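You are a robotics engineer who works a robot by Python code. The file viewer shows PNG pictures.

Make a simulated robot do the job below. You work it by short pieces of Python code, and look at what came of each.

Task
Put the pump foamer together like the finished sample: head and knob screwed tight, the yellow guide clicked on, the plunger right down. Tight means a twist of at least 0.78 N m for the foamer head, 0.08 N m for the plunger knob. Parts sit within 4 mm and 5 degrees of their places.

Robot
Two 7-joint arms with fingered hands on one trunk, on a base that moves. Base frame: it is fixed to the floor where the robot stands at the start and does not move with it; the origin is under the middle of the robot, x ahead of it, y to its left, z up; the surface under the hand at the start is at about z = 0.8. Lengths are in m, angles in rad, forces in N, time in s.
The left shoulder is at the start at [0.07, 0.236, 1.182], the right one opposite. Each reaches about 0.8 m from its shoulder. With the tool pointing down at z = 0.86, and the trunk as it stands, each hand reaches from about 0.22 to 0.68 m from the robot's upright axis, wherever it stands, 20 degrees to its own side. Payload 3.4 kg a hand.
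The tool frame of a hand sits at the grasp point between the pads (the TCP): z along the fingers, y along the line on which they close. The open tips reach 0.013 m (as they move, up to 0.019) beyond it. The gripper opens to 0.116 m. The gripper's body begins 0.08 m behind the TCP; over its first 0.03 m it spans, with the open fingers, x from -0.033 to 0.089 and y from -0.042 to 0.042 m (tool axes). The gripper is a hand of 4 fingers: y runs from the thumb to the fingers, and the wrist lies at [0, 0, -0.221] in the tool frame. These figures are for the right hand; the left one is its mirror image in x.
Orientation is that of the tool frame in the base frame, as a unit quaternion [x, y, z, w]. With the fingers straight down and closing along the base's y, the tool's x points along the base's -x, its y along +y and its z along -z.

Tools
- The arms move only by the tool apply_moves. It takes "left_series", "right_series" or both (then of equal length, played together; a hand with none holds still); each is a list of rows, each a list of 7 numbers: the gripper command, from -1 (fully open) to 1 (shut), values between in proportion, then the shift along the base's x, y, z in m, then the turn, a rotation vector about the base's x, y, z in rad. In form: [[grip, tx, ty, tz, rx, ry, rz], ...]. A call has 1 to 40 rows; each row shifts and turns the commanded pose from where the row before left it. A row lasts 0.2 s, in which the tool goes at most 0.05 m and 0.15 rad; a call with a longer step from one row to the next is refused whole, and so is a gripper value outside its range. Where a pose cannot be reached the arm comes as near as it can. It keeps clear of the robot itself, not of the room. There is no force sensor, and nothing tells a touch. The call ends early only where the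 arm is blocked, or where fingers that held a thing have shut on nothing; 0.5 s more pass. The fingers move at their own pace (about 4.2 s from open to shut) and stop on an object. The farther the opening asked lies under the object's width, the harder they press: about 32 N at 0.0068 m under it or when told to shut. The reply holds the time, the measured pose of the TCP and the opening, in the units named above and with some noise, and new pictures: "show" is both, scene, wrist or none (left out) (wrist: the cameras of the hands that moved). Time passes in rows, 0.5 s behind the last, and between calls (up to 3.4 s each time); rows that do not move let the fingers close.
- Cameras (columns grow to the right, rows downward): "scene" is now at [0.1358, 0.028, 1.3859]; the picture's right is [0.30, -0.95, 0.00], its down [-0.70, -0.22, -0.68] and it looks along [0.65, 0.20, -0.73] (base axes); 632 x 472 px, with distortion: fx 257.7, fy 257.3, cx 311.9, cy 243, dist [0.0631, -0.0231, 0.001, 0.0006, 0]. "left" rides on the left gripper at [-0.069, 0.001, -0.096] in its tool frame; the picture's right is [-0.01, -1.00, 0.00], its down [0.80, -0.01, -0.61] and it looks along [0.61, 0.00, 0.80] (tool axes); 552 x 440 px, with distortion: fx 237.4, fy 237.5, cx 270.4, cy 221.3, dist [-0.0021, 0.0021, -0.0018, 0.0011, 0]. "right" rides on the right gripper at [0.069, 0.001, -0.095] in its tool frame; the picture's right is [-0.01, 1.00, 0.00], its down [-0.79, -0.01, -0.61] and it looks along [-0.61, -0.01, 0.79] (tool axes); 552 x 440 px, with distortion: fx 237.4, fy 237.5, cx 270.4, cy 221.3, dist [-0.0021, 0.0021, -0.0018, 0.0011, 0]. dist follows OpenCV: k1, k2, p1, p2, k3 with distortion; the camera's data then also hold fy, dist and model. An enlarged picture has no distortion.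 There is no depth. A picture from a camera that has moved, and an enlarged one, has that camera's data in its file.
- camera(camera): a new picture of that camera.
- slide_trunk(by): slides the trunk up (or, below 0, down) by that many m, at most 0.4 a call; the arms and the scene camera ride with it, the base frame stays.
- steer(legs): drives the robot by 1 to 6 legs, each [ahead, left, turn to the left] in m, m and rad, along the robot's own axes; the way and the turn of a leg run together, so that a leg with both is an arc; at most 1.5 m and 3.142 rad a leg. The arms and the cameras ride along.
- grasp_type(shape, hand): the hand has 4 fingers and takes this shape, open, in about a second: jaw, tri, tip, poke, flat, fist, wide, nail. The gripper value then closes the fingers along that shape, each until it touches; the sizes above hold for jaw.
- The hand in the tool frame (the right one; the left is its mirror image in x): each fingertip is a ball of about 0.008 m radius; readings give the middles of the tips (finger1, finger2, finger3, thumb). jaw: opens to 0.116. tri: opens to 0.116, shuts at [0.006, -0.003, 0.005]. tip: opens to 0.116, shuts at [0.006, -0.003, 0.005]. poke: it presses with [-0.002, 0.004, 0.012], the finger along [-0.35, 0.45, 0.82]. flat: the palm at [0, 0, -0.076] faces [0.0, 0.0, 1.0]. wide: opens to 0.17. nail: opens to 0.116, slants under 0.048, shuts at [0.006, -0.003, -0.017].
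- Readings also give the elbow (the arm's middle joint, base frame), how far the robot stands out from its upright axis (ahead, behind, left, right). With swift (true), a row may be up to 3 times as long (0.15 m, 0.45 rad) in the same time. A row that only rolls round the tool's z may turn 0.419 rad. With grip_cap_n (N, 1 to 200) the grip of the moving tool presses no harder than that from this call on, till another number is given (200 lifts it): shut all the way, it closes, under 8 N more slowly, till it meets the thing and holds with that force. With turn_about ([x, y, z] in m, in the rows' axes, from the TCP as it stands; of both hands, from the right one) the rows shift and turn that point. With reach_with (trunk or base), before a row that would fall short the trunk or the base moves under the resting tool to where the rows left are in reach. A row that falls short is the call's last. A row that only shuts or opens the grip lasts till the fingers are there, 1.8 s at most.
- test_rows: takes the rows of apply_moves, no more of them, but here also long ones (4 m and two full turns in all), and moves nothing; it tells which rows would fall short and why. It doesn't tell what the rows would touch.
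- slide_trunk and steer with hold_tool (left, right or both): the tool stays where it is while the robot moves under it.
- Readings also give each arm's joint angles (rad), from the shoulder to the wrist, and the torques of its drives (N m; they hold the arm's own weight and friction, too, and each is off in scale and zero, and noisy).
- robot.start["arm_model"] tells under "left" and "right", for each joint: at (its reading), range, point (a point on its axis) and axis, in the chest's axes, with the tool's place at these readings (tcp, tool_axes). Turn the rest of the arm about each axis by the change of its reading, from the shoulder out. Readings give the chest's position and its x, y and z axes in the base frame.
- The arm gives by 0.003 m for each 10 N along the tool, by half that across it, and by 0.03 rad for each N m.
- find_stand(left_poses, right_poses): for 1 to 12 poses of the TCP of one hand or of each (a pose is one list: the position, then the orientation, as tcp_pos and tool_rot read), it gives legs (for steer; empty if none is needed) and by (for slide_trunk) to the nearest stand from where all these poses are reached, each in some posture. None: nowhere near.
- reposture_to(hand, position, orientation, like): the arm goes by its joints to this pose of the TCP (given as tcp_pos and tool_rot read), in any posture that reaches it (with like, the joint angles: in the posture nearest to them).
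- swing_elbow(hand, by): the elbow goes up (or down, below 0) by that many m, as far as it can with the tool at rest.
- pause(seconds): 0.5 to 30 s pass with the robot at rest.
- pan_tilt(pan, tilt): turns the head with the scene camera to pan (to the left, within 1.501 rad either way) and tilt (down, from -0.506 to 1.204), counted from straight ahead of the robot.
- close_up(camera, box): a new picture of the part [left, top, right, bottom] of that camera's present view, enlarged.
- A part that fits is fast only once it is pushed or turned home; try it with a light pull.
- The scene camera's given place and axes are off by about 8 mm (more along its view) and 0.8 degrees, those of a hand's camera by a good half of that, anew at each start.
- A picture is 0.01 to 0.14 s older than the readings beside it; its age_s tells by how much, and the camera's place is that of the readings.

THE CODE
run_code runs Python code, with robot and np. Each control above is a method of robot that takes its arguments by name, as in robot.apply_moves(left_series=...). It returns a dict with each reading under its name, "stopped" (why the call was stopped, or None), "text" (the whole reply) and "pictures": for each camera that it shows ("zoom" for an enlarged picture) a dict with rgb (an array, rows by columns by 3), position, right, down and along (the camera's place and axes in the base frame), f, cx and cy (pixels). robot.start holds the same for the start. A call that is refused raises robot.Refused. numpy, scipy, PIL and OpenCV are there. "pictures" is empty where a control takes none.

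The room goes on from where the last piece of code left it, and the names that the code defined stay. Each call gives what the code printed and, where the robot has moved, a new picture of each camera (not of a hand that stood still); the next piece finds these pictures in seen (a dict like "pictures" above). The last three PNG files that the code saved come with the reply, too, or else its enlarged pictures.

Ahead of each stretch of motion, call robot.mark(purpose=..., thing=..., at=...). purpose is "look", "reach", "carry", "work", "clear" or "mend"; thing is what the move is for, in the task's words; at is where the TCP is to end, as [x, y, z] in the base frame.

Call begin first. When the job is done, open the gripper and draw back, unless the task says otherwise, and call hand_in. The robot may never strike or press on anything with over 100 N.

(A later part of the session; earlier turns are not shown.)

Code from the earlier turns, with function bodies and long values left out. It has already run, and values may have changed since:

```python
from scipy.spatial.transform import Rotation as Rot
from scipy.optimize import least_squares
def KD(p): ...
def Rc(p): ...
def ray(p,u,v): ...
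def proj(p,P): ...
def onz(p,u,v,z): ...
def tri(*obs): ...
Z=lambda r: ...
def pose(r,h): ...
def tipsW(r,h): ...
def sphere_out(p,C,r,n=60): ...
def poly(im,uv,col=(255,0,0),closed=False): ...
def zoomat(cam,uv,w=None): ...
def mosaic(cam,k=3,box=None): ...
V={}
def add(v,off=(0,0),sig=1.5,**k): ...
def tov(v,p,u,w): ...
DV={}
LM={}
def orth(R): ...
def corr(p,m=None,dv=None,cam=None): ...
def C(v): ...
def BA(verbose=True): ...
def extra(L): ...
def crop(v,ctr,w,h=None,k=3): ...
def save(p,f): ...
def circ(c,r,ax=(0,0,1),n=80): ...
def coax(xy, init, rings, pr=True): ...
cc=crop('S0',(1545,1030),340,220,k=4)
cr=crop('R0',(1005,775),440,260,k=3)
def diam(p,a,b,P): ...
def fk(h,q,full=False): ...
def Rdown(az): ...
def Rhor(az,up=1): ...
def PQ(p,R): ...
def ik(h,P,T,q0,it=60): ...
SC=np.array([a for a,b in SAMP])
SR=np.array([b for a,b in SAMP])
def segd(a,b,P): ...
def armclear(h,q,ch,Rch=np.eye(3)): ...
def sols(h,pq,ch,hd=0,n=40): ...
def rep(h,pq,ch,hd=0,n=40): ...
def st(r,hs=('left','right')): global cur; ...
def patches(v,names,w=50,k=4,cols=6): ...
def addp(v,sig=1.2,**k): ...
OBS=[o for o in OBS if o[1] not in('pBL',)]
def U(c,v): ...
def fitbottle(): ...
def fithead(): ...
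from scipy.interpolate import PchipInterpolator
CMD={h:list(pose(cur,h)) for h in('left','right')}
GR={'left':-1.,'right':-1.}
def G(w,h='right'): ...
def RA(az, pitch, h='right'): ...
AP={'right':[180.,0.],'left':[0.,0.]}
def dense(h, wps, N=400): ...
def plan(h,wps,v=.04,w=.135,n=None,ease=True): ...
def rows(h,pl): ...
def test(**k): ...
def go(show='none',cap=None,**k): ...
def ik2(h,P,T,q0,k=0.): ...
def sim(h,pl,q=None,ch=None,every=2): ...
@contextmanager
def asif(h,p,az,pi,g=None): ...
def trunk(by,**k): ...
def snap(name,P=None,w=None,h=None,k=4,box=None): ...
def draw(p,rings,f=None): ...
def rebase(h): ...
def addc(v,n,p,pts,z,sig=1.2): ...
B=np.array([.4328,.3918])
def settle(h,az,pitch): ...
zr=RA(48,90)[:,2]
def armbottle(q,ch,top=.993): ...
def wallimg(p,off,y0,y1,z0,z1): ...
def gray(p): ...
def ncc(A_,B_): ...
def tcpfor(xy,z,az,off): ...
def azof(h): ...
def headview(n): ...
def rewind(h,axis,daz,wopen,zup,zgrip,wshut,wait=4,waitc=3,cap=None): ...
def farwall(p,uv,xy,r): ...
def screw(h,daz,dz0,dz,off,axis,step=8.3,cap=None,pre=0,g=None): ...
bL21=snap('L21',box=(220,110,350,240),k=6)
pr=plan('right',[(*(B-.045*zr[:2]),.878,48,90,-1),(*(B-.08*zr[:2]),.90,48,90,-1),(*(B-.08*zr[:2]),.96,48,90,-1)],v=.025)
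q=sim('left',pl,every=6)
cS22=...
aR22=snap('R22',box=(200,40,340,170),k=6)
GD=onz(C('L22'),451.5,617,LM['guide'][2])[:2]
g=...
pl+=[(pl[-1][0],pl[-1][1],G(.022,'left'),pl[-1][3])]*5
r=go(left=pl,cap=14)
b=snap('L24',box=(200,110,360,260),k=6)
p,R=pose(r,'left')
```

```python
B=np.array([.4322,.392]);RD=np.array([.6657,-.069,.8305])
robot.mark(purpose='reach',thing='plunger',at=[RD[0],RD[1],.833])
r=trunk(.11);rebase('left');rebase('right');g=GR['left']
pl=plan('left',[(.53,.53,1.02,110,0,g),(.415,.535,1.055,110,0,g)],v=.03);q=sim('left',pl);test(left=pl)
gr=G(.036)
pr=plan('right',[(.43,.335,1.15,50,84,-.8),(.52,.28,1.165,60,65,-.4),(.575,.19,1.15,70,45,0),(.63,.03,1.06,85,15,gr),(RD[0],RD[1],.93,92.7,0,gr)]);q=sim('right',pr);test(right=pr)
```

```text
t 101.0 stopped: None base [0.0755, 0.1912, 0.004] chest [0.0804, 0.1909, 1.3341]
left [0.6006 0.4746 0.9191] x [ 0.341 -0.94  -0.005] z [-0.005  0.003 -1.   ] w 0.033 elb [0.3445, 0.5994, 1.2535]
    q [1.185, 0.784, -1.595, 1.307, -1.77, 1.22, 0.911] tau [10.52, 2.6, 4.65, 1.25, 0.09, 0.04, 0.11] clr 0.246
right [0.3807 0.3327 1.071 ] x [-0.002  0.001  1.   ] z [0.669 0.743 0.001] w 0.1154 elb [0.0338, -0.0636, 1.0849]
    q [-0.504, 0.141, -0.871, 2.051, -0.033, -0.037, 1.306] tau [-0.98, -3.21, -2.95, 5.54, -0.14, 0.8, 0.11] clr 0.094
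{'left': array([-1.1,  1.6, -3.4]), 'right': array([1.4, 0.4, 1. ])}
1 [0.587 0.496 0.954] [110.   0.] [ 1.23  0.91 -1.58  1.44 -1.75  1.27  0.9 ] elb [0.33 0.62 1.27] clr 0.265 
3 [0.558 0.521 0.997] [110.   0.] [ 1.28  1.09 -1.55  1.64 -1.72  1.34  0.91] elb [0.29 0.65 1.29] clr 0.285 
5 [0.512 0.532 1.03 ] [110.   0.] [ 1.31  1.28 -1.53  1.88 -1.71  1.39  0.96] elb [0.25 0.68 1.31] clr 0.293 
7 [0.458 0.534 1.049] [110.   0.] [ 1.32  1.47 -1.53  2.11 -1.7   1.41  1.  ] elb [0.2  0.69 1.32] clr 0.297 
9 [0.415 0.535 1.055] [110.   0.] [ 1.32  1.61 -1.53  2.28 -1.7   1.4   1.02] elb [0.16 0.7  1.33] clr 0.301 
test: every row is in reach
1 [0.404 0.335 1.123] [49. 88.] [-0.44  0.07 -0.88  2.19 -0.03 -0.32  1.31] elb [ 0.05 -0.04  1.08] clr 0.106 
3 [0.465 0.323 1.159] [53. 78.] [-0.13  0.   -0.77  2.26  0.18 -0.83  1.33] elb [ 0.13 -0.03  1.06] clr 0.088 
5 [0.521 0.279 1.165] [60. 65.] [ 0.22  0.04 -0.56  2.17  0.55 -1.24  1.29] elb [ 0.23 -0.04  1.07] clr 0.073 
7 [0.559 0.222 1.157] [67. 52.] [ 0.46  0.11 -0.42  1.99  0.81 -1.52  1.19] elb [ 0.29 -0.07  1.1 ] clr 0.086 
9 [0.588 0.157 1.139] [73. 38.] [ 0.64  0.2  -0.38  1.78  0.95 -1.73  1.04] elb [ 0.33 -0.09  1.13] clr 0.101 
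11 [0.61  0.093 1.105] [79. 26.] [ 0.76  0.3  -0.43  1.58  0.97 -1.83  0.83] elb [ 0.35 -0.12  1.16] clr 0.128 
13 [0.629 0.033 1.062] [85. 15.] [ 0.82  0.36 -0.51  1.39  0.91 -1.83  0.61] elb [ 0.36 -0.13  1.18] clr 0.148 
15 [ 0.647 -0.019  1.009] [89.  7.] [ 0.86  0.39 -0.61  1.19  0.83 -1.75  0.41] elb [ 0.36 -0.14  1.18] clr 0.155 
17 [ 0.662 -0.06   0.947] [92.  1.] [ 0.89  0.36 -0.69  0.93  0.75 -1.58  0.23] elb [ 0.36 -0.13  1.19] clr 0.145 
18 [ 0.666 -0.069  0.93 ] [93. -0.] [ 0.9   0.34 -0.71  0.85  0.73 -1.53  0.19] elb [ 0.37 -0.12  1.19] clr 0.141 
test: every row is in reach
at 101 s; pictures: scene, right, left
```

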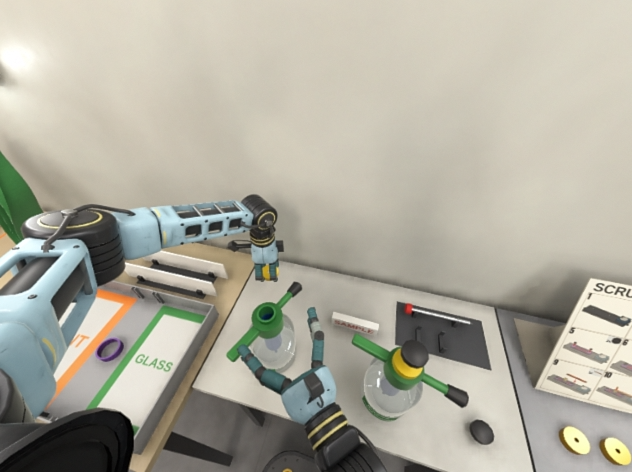

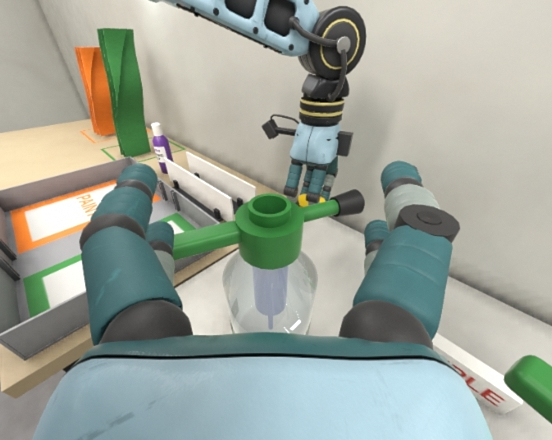

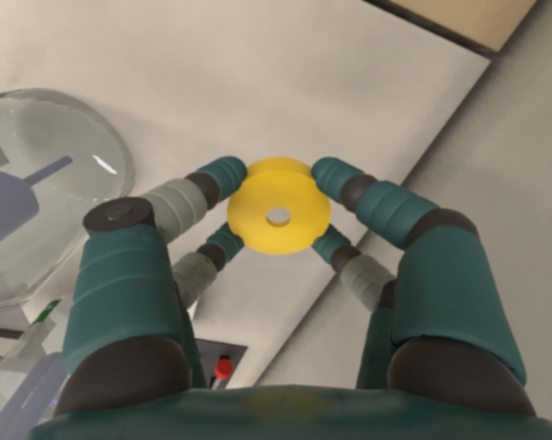

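```python
TL={'left':0.,'right':0.}
def plan(h,wps,v=.04,w=.135,n=None,ease=True):
    # wps: (x,y,z,az,pitch,grip[,lean about the tool's x])
    W=np.array([[*CMD[h][0],*AP[h][:2],GR[h],AP[h][2] if len(AP[h])>2 else 0]]+[(list(w_)+[0])[:7] for w_ in wps],float)
    def cost(d,v,w): return np.maximum(np.linalg.norm(d[:,:3],axis=1)/v,np.radians(np.linalg.norm(d[:,[3,4,6]],axis=1))/w)
    u=np.r_[0,np.cumsum(cost(np.diff(W,axis=0),.045,.14)+.3)];X=PchipInterpolator(u,W)(np.linspace(0,u[-1],400))
    S=np.r_[0,np.cumsum(cost(np.diff(X,axis=0),v,w)+1e-7)]
    n=n or max(1,int(np.ceil(S[-1]+(1 if ease else 0))));wt=np.ones(n)
    if ease and n>2: wt[0]=wt[-1]=.5
    ss=np.cumsum(wt)/wt.sum()*S[-1];Y=np.array([np.interp(ss,S,X[:,i]) for i in range(7)]).T
    return [(y[:3],RA(y[3],y[4],h)@Rot.from_rotvec([np.radians(y[6]),0,0]).as_matrix(),float(np.clip(y[5],-1,1)),[y[3],y[4],y[6]]) for y in Y]
pr=plan('right',[(.43,.335,1.15,50,84,-.8),(.52,.28,1.165,60,65,-.4),(.575,.19,1.15,70,45,0),(.625,.03,1.05,85,15,gr,-8),(RD[0]-.02,RD[1],.913,92.7,0,gr,-14)]);q=sim('right',pr,every=4)
pl=plan('left',[(.53,.53,1.02,112,0,g),(.44,.537,1.05,115,0,g)],n=len(pr))
if test(left=pl,right=pr):
    r=go(left=pl,right=pr)
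    a=snap('R25',box=(170,0,370,260),k=4);axr=np.array([-.047,.999,0])
    draw(a,[(RD+t*axr,.0047,axr) for t in(-.0307,0,.06,.12)]+[(LM['rodtip'],.003,axr)],'a.png');save(patches('R25',list(LM)),'b.png')
```

```text
3 [0.466 0.322 1.159] [53. 78.  0.] [-0.12  0.   -0.77  2.26  0.19 -0.84  1.33] elb [ 0.14 -0.03  1.06] clr 0.087 
7 [0.561 0.22  1.157] [67. 51.  0.] [ 0.47  0.11 -0.42  1.98  0.82 -1.53  1.19] elb [ 0.3  -0.07  1.1 ] clr 0.086 
11 [0.609 0.09  1.099] [80. 26. -4.] [ 0.71  0.32 -0.43  1.66  0.92 -1.78  0.85] elb [ 0.34 -0.12  1.15] clr 0.128 
15 [ 0.637 -0.019  0.995] [ 89.   7. -11.] [ 0.66  0.49 -0.57  1.49  0.75 -1.61  0.5 ] elb [ 0.32 -0.16  1.15] clr 0.141 
18 [ 0.646 -0.069  0.913] [ 93.  -0. -14.] [ 0.59  0.52 -0.64  1.32  0.64 -1.36  0.35] elb [ 0.3  -0.17  1.14] clr 0.117 
test: every row is in reach
t 105.5 stopped: None base [0.0755, 0.1912, 0.004] chest [0.0821, 0.1903, 1.3341]
left [0.4423 0.5347 1.0535] x [ 0.42  -0.908  0.008] z [ 0.006 -0.006 -1.   ] w 0.0331 elb [0.1844, 0.696, 1.3245]
    q [1.279, 1.538, -1.478, 2.194, -1.696, 1.408, 1.101] tau [4.6, 2.13, 5.0, 0.63, 0.17, 0.02, 0.07] clr 0.299
right [ 0.6467 -0.0702  0.911 ] x [-0.05   0.999  0.001] z [ 0.24   0.013 -0.971] w 0.0352 elb [0.3029, -0.1725, 1.1411]
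    q [0.579, 0.527, -0.623, 1.335, 0.644, -1.361, 0.339] tau [10.99, 3.15, 3.06, 3.82, -0.18, 0.23, 0.14] clr 0.118
    err mm [ 2.3 -2.3  3.5] mrad [-6. -6. -3.]
    err mm [ 1.  -1.2 -2. ] mrad [1. 2. 3.]
at 106 s; pictures: scene, right, left, a.png, b.png
```

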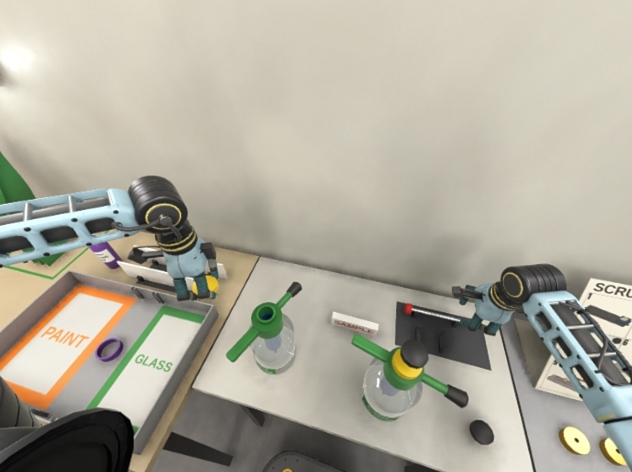

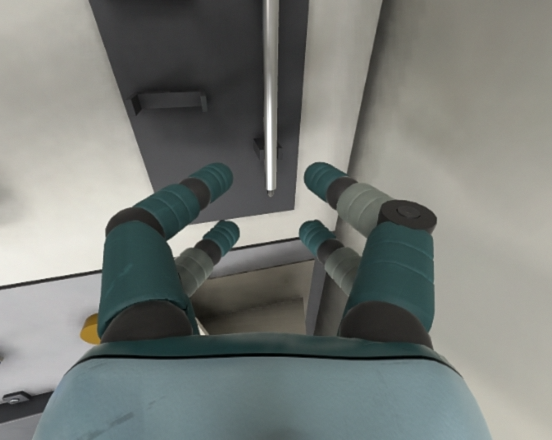

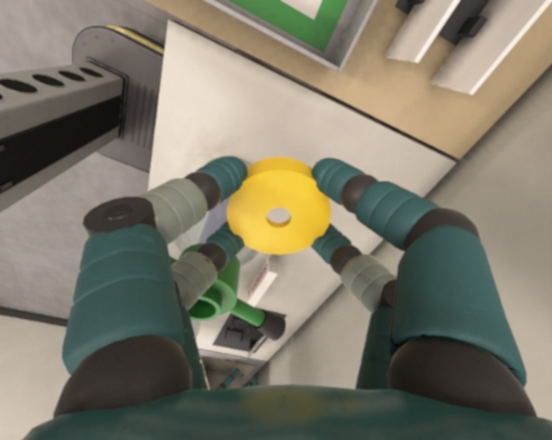

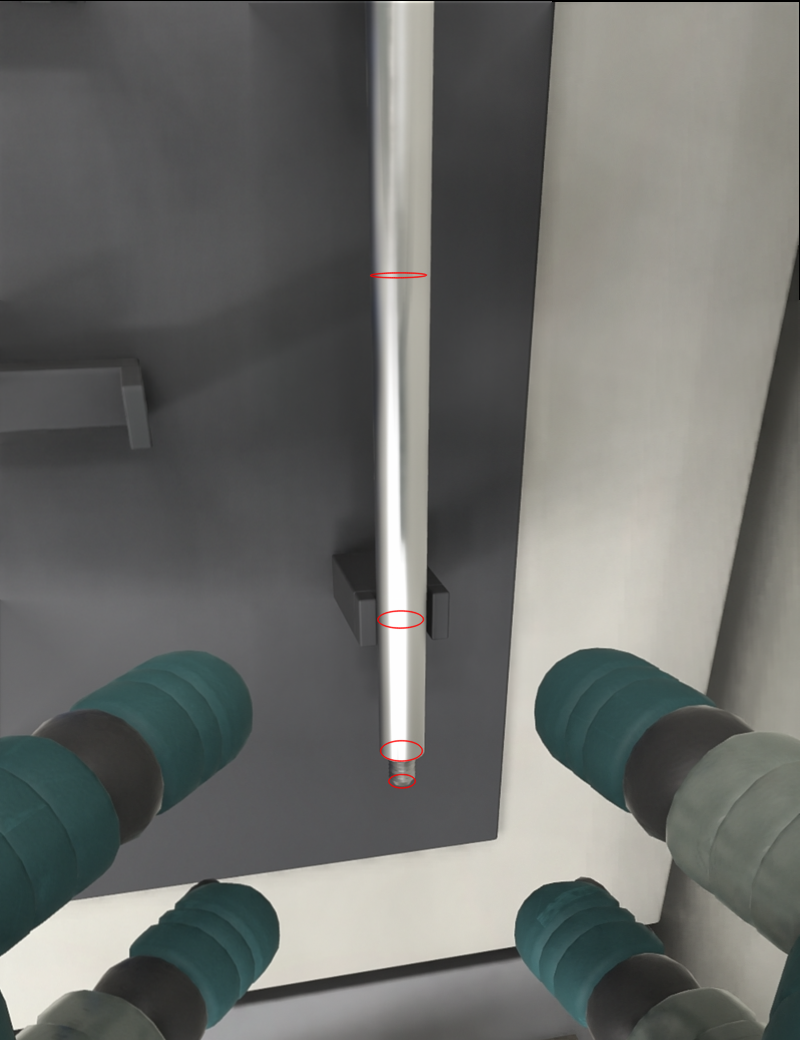

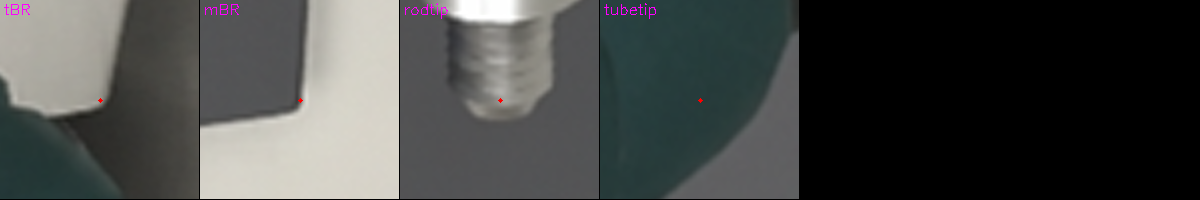

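```python
addp('R25',tBR=(106,106),mBR=(299,111))
add('R25',rodsh=(403,750));OBS.append(('S0','rodsh',*tov('S0',cc,1134,343),1.2));OBS.append(('R0','rodsh',*tov('R0',cr,279,654),1.2))
cS25=snap('S25',(.66,-.02,.83),100,70,k=6);save(crop(cS25,(.66,-.02,.83),480,200,k=2.5),'b.png')
BA(False);print(LM['rodsh'],LM['rodtip'],LM['mBR'])
a=C('R25');print(onz(a,402.5,620,.831),onz(a,402.5,20,.831),diam(a,(374,275),(431,275),(.663,-.009,.831)))
RD=onz(a,402.5,620,.831);rebase('right');T=RA(92.7,0)@Rot.from_rotvec([np.radians(-14),0,0]).as_matrix();gp=RD-.0055*T[:,2];print(gp)
if np.linalg.norm(gp-[.6647,-.069,.8363])<.002:
    pr=plan('right',[(*gp,92.7,0,G(.028),-14)],v=.025)
    if test(right=pr):
        r=go(right=pr);print(r['right_fingertips']);a=snap('R26',box=(190,0,350,280),k=4);p,R=pose(r,'right')
        draw(a,[(p+R@[t,0,.0055],.005,R[:,0]) for t in(-.0307,0,.04,.08)],'a.png')
```

```text
rms 0.36315157218333066
scene [-0.0073  0.0063  0.0081 -0.0036 -0.     -0.0052] [0.0008 0.0009 0.0006 0.0016 0.0013 0.0013]
right [ 0.0008  0.0024 -0.0114  0.0059  0.0001 -0.0008] [0.0006 0.0007 0.0006 0.0018 0.0015 0.0015]
left [-0.0023  0.0015  0.0045  0.0035 -0.0075 -0.0056] [0.0007 0.0007 0.0007 0.0018 0.0019 0.0017]
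[ 0.6675 -0.0992  0.8311] [ 0.6669 -0.1064  0.8327] [ 0.7047 -0.1469  0.801 ]
[ 0.666  -0.0688  0.831 ] [0.6622 0.023  0.831 ] 0.009584815909114041
[ 0.6647 -0.0689  0.8363]
test: every row is in reach
t 107.0 stopped: None base [0.0755, 0.1912, 0.004] chest [0.0823, 0.1905, 1.3341]
right [ 0.6641 -0.0691  0.8369] x [-0.04   0.999  0.004] z [ 0.238  0.013 -0.971] w 0.0276 elb [0.322, -0.1298, 1.1382]
    q [0.635, 0.375, -0.663, 0.951, 0.6, -1.129, 0.237] tau [11.63, 1.47, 1.94, 3.84, -0.17, 0.26, 0.19] clr 0.083
    err mm [-0.6 -0.2  0.6] mrad [ 4.  3. -7.]
[[0.0185, 0.0213, 0.0037], [-0.0184, 0.0215, 0.0045], [-0.0187, -0.0221, 0.004], [0.0185, -0.0218, 0.0047]]
at 107 s; pictures: scene, right, b.png, a.png
```

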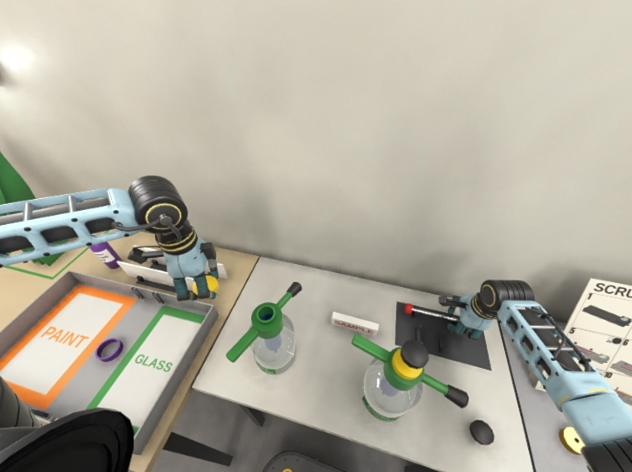

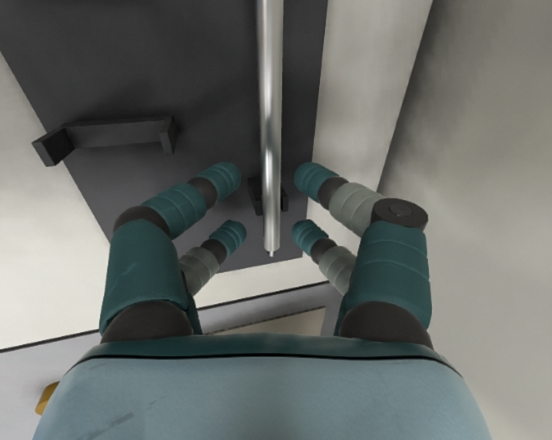

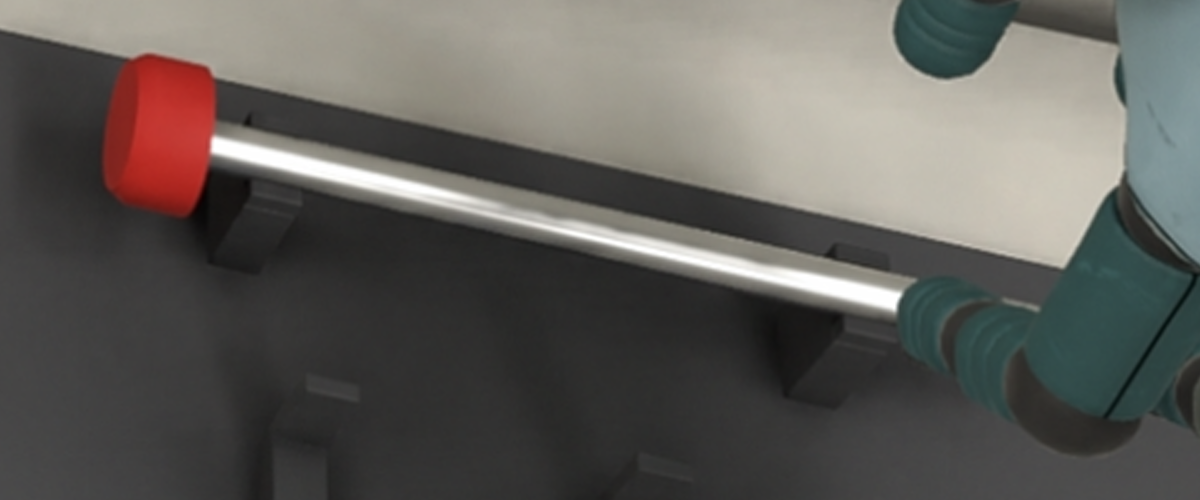

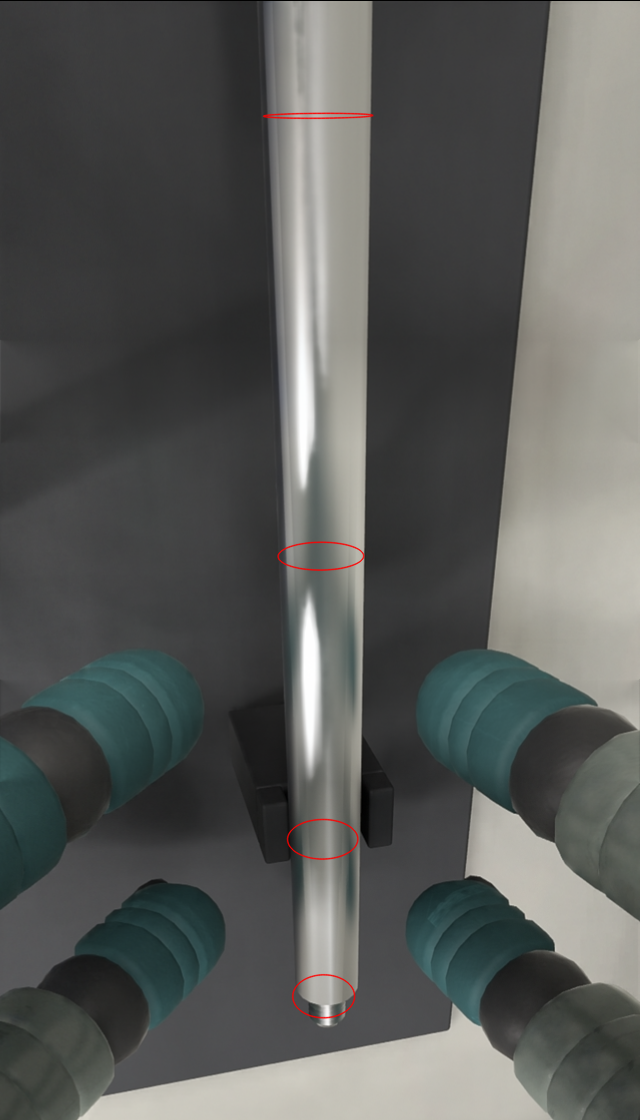

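```python
P,T=CMD['right'];pr=[(P+.0007*T[:,2],T,1.,AP['right'])]*5
r=go(right=pr,cap=15);print(r['right_fingertips']);a=snap('R27',box=(190,0,350,280),k=4);p,R=pose(r,'right')
draw(a,[(p+R@[t,0,.005],.005,R[:,0]) for t in(-.0307,0,.04,.08)],'a.png')
c=snap('S27',(.66,-.02,.83),100,70,k=6);save(crop(c,(.66,-.02,.83),480,200,k=2.5),'b.png')
```

```text
t 109.1 stopped: None base [0.0755, 0.1912, 0.004] chest [0.0824, 0.1903, 1.334]
right [ 0.6637 -0.0683  0.8367] x [-0.043  0.999  0.   ] z [ 0.241  0.011 -0.97 ] w 0.0055 elb [0.3195, -0.1294, 1.1378]
    q [0.637, 0.372, -0.665, 0.942, 0.599, -1.124, 0.236] tau [12.09, 2.05, 2.02, 3.67, -0.11, 0.11, 0.17] clr 0.083
    err mm [-1.2  0.6  1. ] mrad [ 0.  1. -4.]
[[0.0187, 0.0128, 0.0044], [-0.019, 0.0105, 0.0052], [-0.0189, -0.009, 0.0034], [0.0195, -0.0082, 0.0036]]
at 109 s; pictures: scene, right, a.png, b.png
```

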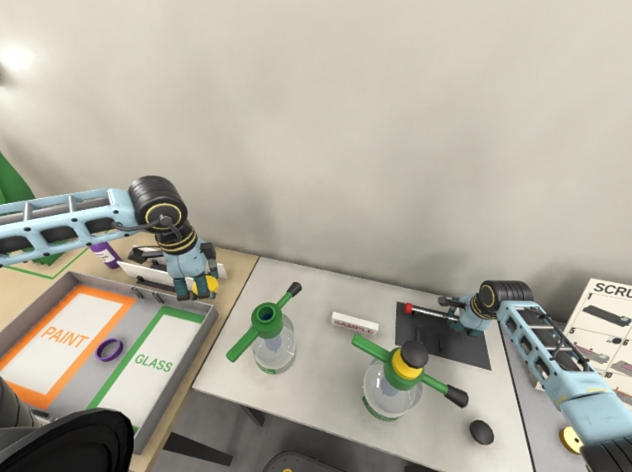

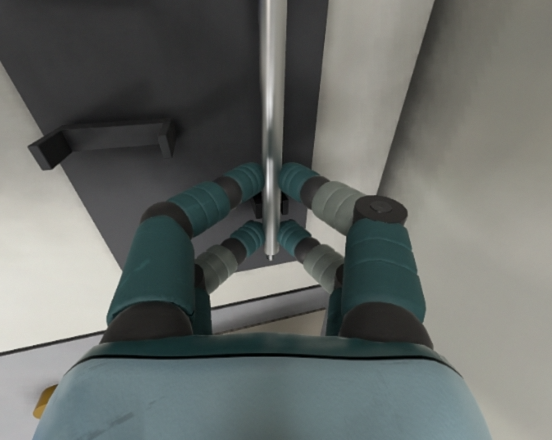

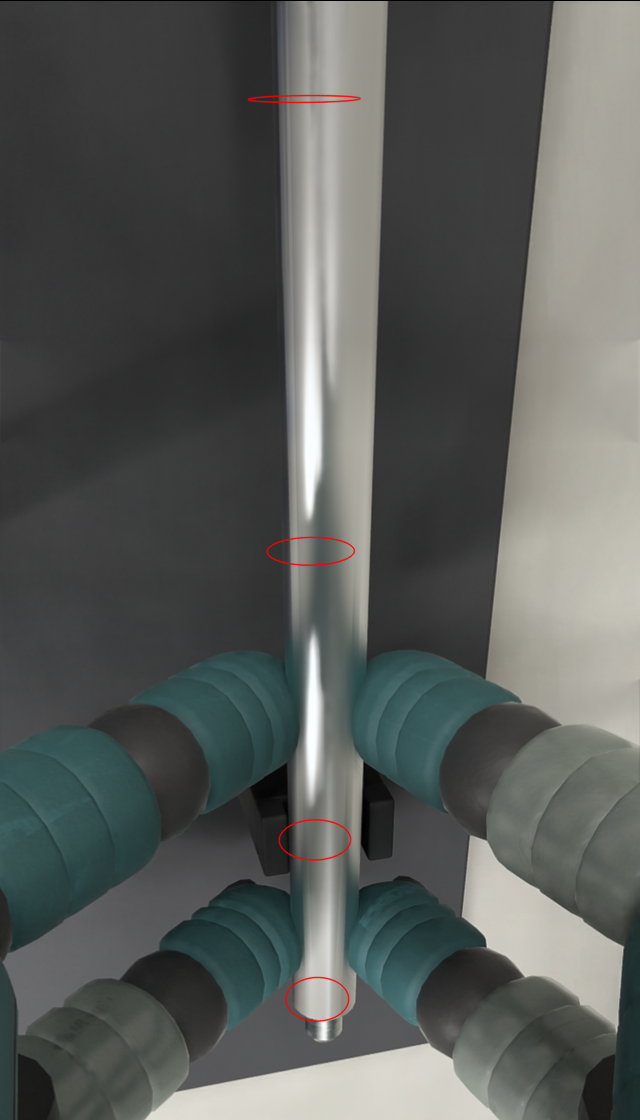

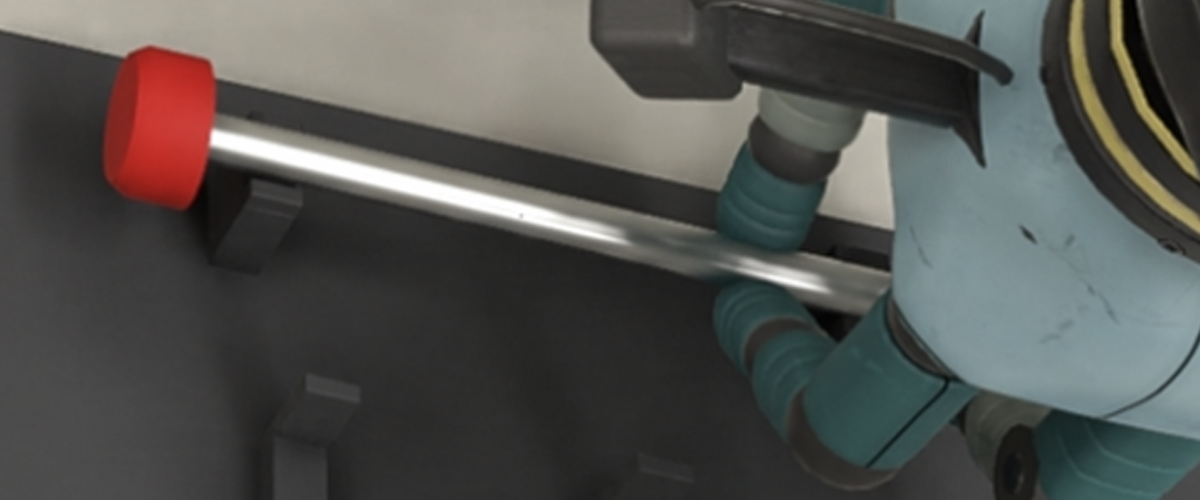

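```python
rebase('right');P=CMD['right'][0]
robot.mark(purpose='carry',thing='plunger',at=[B[0],B[1],1.062])
r=go(right=plan('right',[(P[0],P[1],P[2]+.02,92.7,0,1,-14),(P[0]-.004,P[1]+.003,P[2]+.07,92.7,0,1,-13)],v=.025));print(r['right_fingertips'])
a=snap('R28',box=(190,0,350,280),k=4);p,R=pose(r,'right');draw(a,[(p+R@[t,0,.005],.005,R[:,0]) for t in(-.0307,0,.04,.08)],'a.png')
rebase('right');E=B-.003*zr[:2]
pr=plan('right',[(.64,0,1.05,112,-10,1,-7),(.59,.15,1.17,160,-40,1,0),(.50,.31,1.2,205,-75,1,0),(*E,1.185,228,-90,1,0)],w=.125);q=sim('right',pr);test(right=pr)
for P,T,_,_ in pr[1::2]:
    pi_=P+.135*T[:,0];cam=P+T@[.072,0,-.1];print(pi_.round(3),'piston-sample %.3f'%(np.linalg.norm(SC-pi_,axis=1)-SR-.017).min(),'cam-sample %.3f'%(np.linalg.norm(SC-cam,axis=1)-SR-.03).min())
```

```text
t 110.4 stopped: None base [0.0755, 0.1912, 0.004] chest [0.0822, 0.1903, 1.334]
right [ 0.6589 -0.0651  0.9081] x [-0.049  0.999  0.003] z [ 0.227  0.014 -0.974] w 0.0055 elb [0.3131, -0.1554, 1.1433]
    q [0.628, 0.469, -0.625, 1.229, 0.628, -1.353, 0.304] tau [12.69, 2.31, 3.08, 3.97, 0.0, 0.17, 0.11] clr 0.114
    err mm [-0.8  0.2  1.4] mrad [ 3. -3.  2.]
[[0.0187, 0.0128, 0.0044], [-0.019, 0.0105, 0.0052], [-0.0189, -0.009, 0.0034], [0.0195, -0.0082, 0.0036]]
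1 [ 0.653 -0.044  0.963] [ 99.  -3. -11.] [ 0.7   0.47 -0.66  1.36  0.64 -1.56  0.29] elb [ 0.33 -0.16  1.16] clr 0.132 
3 [ 0.643 -0.011  1.034] [109.  -8.  -8.] [ 0.83  0.44 -0.72  1.47  0.65 -1.79  0.24] elb [ 0.35 -0.15  1.18] clr 0.152 
5 [0.631 0.028 1.083] [121. -15.  -5.] [ 0.94  0.37 -0.82  1.55  0.63 -1.94  0.16] elb [ 0.37 -0.13  1.2 ] clr 0.152 
7 [0.62  0.065 1.119] [133. -22.  -3.] [ 1.06  0.33 -0.96  1.63  0.64 -2.01  0.1 ] elb [ 0.39 -0.11  1.22] clr 0.152 
9 [0.608 0.101 1.147] [145. -30.  -1.] [ 1.18  0.3  -1.13  1.71  0.67 -2.01  0.08] elb [ 0.4  -0.11  1.24] clr 0.151 
11 [0.595 0.139 1.166] [157. -38.  -0.] [ 1.23  0.26 -1.22  1.82  0.61 -2.    0.03] elb [ 0.41 -0.09  1.25] clr 0.150 
13 [0.578 0.178 1.178] [168. -46.   0.] [ 1.27  0.24 -1.32  1.94  0.51 -1.94 -0.01] elb [ 0.41 -0.09  1.26] clr 0.147 
15 [0.558 0.217 1.188] [179. -55.   0.] [ 1.3   0.22 -1.43  2.04  0.38 -1.87 -0.03] elb [ 0.41 -0.08  1.26] clr 0.148 
17 [0.535 0.257 1.196] [190. -64.   0.] [ 1.32  0.19 -1.54  2.12  0.23 -1.77 -0.03] elb [ 0.42 -0.07  1.27] clr 0.141 
19 [0.509 0.297 1.2  ] [201. -72.   0.] [ 1.34  0.17 -1.67  2.17  0.04 -1.64 -0.  ] elb [ 0.42 -0.07  1.27] clr 0.131 
21 [0.478 0.338 1.198] [213. -80.   0.] [ 1.34  0.14 -1.79  2.18 -0.17 -1.48  0.06] elb [ 0.42 -0.06  1.26] clr 0.116 
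23 [0.44  0.379 1.188] [225. -88.   0.] [ 1.32  0.09 -1.91  2.12 -0.42 -1.32  0.16] elb [ 0.41 -0.05  1.26] clr 0.096 
24 [0.43  0.39  1.185] [228. -90.   0.] [ 1.31  0.08 -1.94  2.1  -0.48 -1.28  0.19] elb [ 0.41 -0.04  1.25] clr 0.090 
test: every row is in reach
[0.633 0.089 0.957] piston-sample 0.141 cam-sample 0.157
[0.6   0.116 1.015] piston-sample 0.125 cam-sample 0.139
[0.565 0.14  1.048] piston-sample 0.103 cam-sample 0.125
[0.535 0.157 1.068] piston-sample 0.083 cam-sample 0.120
[0.513 0.169 1.08 ] piston-sample 0.071 cam-sample 0.118
[0.496 0.181 1.084] piston-sample 0.067 cam-sample 0.115
[0.486 0.197 1.081] piston-sample 0.057 cam-sample 0.112
[0.48  0.218 1.078] piston-sample 0.052 cam-sample 0.112
[0.476 0.246 1.075] piston-sample 0.056 cam-sample 0.116
[0.471 0.282 1.071] piston-sample 0.073 cam-sample 0.124
[0.459 0.326 1.065] piston-sample 0.103 cam-sample 0.123
[0.437 0.376 1.053] piston-sample 0.145 cam-sample 0.127
at 110 s; pictures: scene, right, a.png
```

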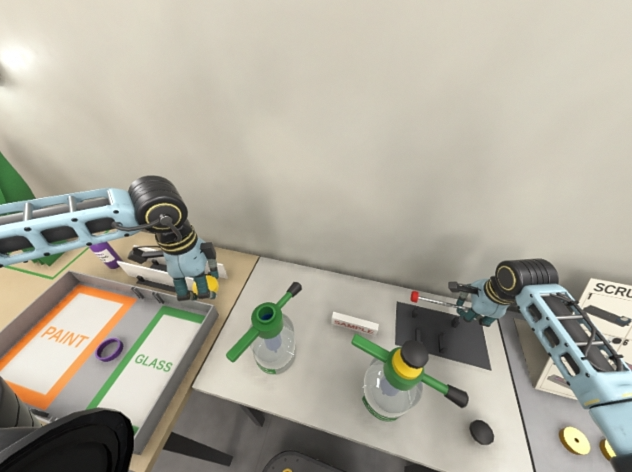

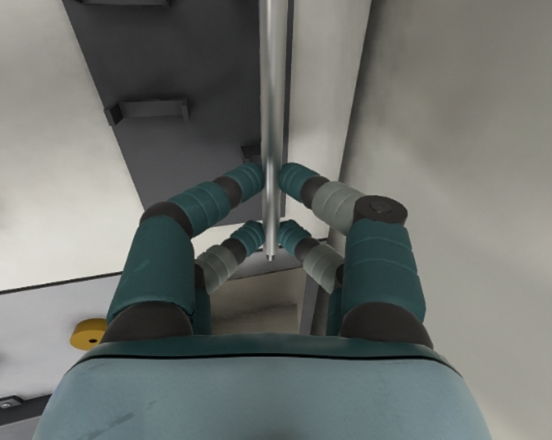

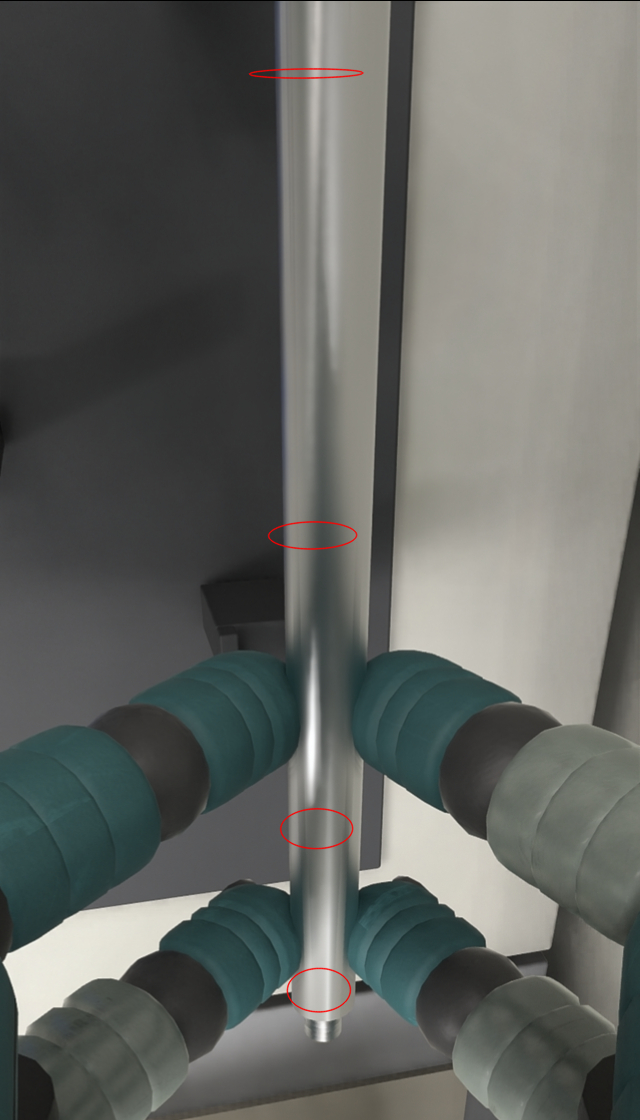

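```python
MT={'left':[],'right':[]}
def logmount(h):
    pc_=robot.camera(camera=h)['pictures'][h];p,R=pose(cur,h);MT[h].append(np.r_[R.T@(pc_['position']-p),Rot.from_matrix(R.T@orth(Rc(pc_))).as_rotvec()]);print('mount',h,MT[h][-1])
logmount('left');logmount('right')
r=go(right=pr);print(r['right_fingertips']);logmount('left');logmount('right')
p,R=pose(r,'right');rings=[(p+R@[t,.001,.003],r_,R[:,0]) for t,r_ in((-.0307,.0048),(.04,.0048),(.08,.0048),(.127,.0148),(.141,.0135))]+[((*B,1.0253),.0155,(0,0,1),(0,255,255))]
a=snap('R29',box=(190,0,350,280),k=4);b=snap('L29',box=(150,260,290,400),k=6);c=snap('S29',(*B,1.1),130,k=6)
draw(a,rings,'a.png');draw(b,rings,'b.png');draw(c,rings,'c.png')
```

```text
mount left [-0.073   0.0001 -0.0948 -0.5072  0.5106 -1.5197]
mount right [ 0.0683  0.0006 -0.0949 -0.5083 -0.5141  1.5179]
t 115.9 stopped: None base [0.0755, 0.1912, 0.004] chest [0.0811, 0.1932, 1.3335]
right [0.4314 0.3903 1.1829] x [ 0.002  0.002 -1.   ] z [0.674 0.739 0.003] w 0.0047 elb [0.4207, -0.0246, 1.2987]
    q [1.487, 0.003, -2.044, 2.105, -0.414, -1.365, 0.365] tau [8.93, -0.97, 4.84, 0.93, -1.06, -0.28, 0.16] clr 0.106
    err mm [ 1.2  0.5 -2.1] mrad [ 2. -2. -7.]
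[[0.0188, 0.0107, 0.0036], [-0.019, 0.0105, 0.0052], [-0.0189, -0.009, 0.0034], [0.0191, -0.0084, 0.0036]]
mount left [-0.0731  0.0002 -0.0948 -0.5073  0.511  -1.5197]
mount right [ 0.0686  0.0004 -0.0956 -0.5096 -0.5114  1.5188]
at 116 s; pictures: scene, right, a.png, b.png, c.png
```

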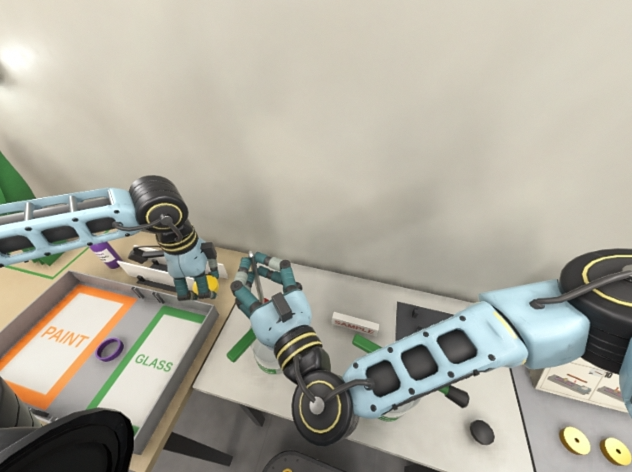

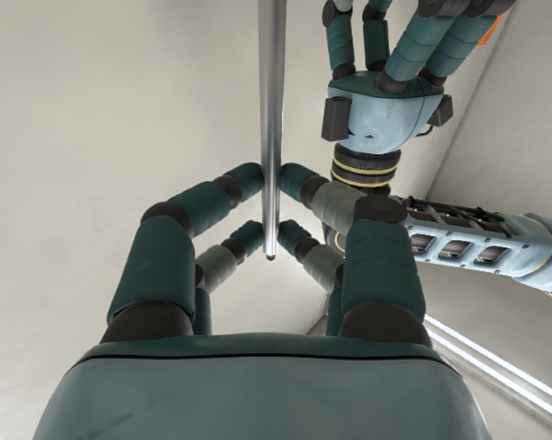

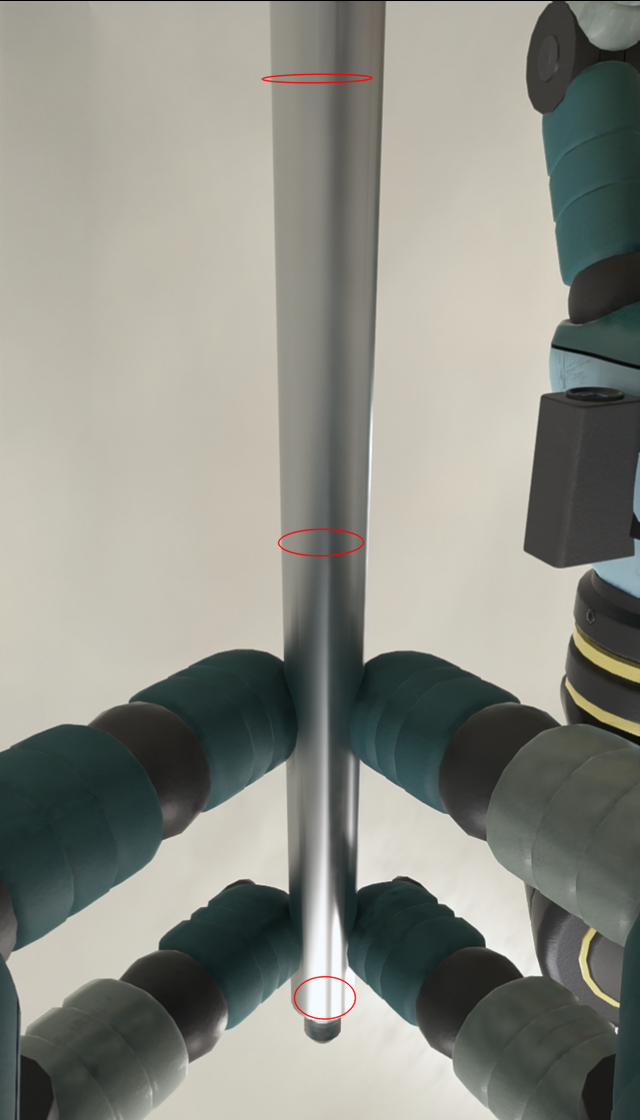

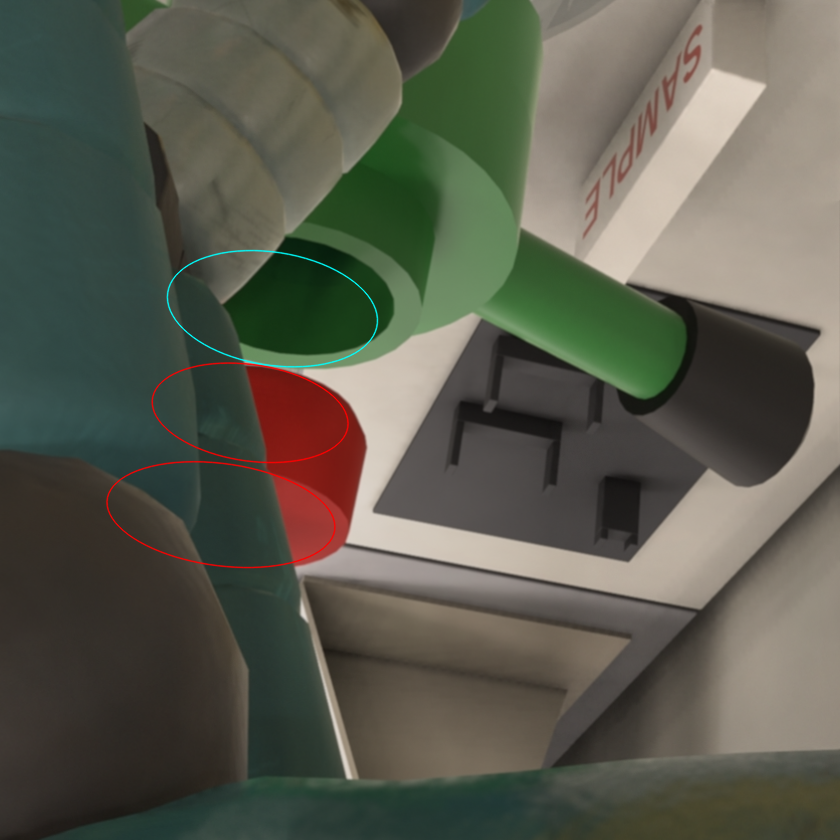

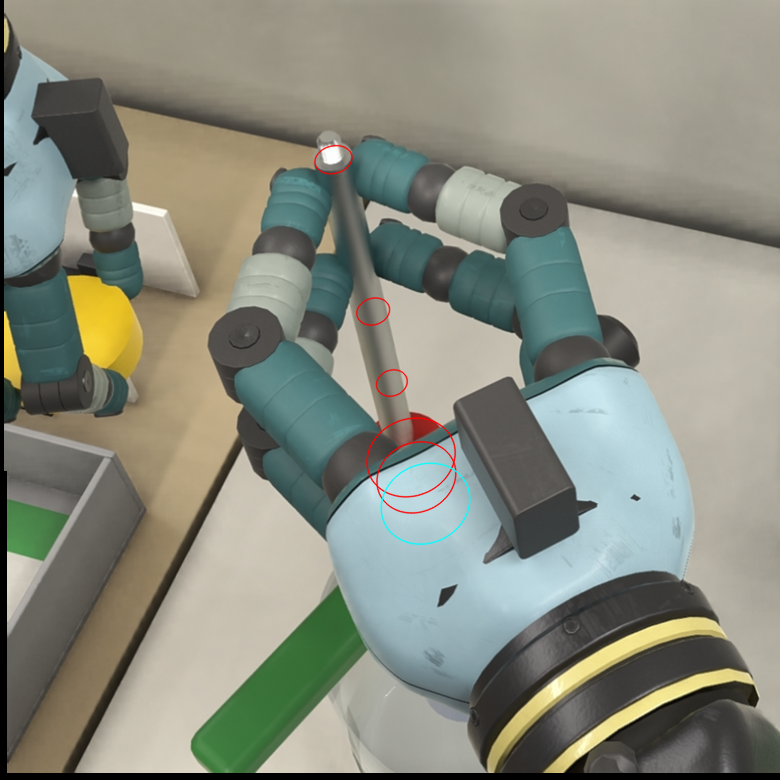

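```python
def cres(p,pts,c,r):
    o_=[]
    for uv in pts:
        o,dd=ray(p,*uv);P=o+dd*(c[2]-o[2])/dd[2];e=P[:2]-c[:2];n=e/np.linalg.norm(e);o_.append((np.linalg.norm(e)-r)/np.hypot(1,n@dd[:2]/dd[2]))
    return o_
def lres(p,pts,c,ax):
    o_=[]
    for uv in pts:
        o,dd=ray(p,*uv);n=np.cross(dd,ax);o_.append((c-o)@n/np.linalg.norm(n))
    return o_
def fixpose(v,pts,circs=()):
    def f(x):
        p=corr(V[v],dv=x);r_=list(x/np.array([.002]*3+[.004]*3))
        for n,uv in pts.items(): r_+=list((proj(p,LM[n])[0]-uv)/2.)
        for pp,c_,rr in circs: r_+=list(np.array(cres(p,pp,np.array(c_),rr))/.0003)
        return r_
    so=least_squares(f,np.zeros(6),x_scale=.001);DV[v]=so.x;print(v,so.x,so.fun.round(1));return C(v)
b=fixpose('L29',dict(mBL=(820,333),mFR=(374,510),mBR=(629,562),tBR=(697,609)),[([(394,305),(310,355),(300,238),(365,262),(250,346),(370,341)],(*B,1.0253),.0157)])
def f(x):
    ax=np.array([x[2],x[3],1.]);P=lambda z:np.array([x[0],x[1],1.05])+ax*(z-1.05);zs=x[4]
    r_=lres(a,[(327.5,20),(326.5,300),(325.5,600),(323,860)],P(1.05),ax)+lres(c,[(372,310),(391,382),(399,420)],P(1.05),ax)
    r_+=list((proj(c,P(zs))[0]-[333,155])*.00026)+list((proj(a,P(zs))[0]-[323,1000])*.00015)
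    r_+=cres(b,[(350,525),(335,552),(305,565),(300,477),(335,497)],P(zs-.1575),.0148)+cres(c,[(420,412),(437,419)],P(zs-.1575),.0148)
    return np.array(r_)*1e3
so=least_squares(f,[.433,.393,0,0,1.214],x_scale=.001);print(so.x,so.fun.round(1));ROD=so.x
```

```text
L29 [-0.0027  0.0014 -0.0017  0.0006  0.0024 -0.0025] [-1.3  0.7 -0.9  0.2  0.6 -0.6  0.5 -0.  -0.6  0.1 -0.5 -0.5  1.2  0.2  0.1  0.3  0.4  0.6  0.4  0.1]
[ 0.4332  0.3946 -0.0017 -0.0079  1.2158] [ 0.6  0.5  0.3 -0.1 -0.2 -0.4  0.1 -0.4 -0.6  0.1  0.8 -0.3  0.1  0.3 -0.1 -0.1  0.4  0.3]
at 116 s; pictures: none, as the robot has not moved
```

```python
P=CMD['right'][0]+[-.001,-.0026,-.0155]
r=go(right=plan('right',[(*P,228,-90,1,0)],n=3));logmount('left');logmount('right')
a=snap('R30',box=(190,0,350,280),k=4);b=snap('L30',box=(150,260,290,400),k=6);c=snap('S30',(*B,1.1),130,k=6)
b=dict(C('L29'),rgb=b['rgb']);zs=1.2003
rings=[((*B,zs-t),r_) for t,r_ in((0,.0048),(.07,.0048),(.11,.0048),(.1575,.0148),(.169,.0148))]+[((*B,1.0253),.0157,(0,0,1),(0,255,255))]
draw(a,rings,'a.png');draw(b,rings,'b.png');draw(c,rings,'c.png')
```

```text
t 117.1 stopped: None base [0.0755, 0.1912, 0.004] chest [0.081, 0.1931, 1.3335]
right [0.4311 0.3875 1.1679] x [-0.001  0.001 -1.   ] z [0.671 0.741 0.001] w 0.0047 elb [0.4142, -0.0216, 1.289]
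    q [1.456, 0.002, -2.079, 2.086, -0.456, -1.367, 0.384] tau [8.79, -0.38, 4.72, 1.11, -1.03, -0.45, 0.09] clr 0.095
    err mm [ 1.9  0.3 -1.6] mrad [ 1.  1. -3.]
mount left [-0.0731  0.0002 -0.0948 -0.5075  0.5111 -1.5197]
mount right [ 0.0692  0.0021 -0.0962 -0.5078 -0.5148  1.5179]
at 117 s; pictures: scene, right, a.png, b.png, c.png
```

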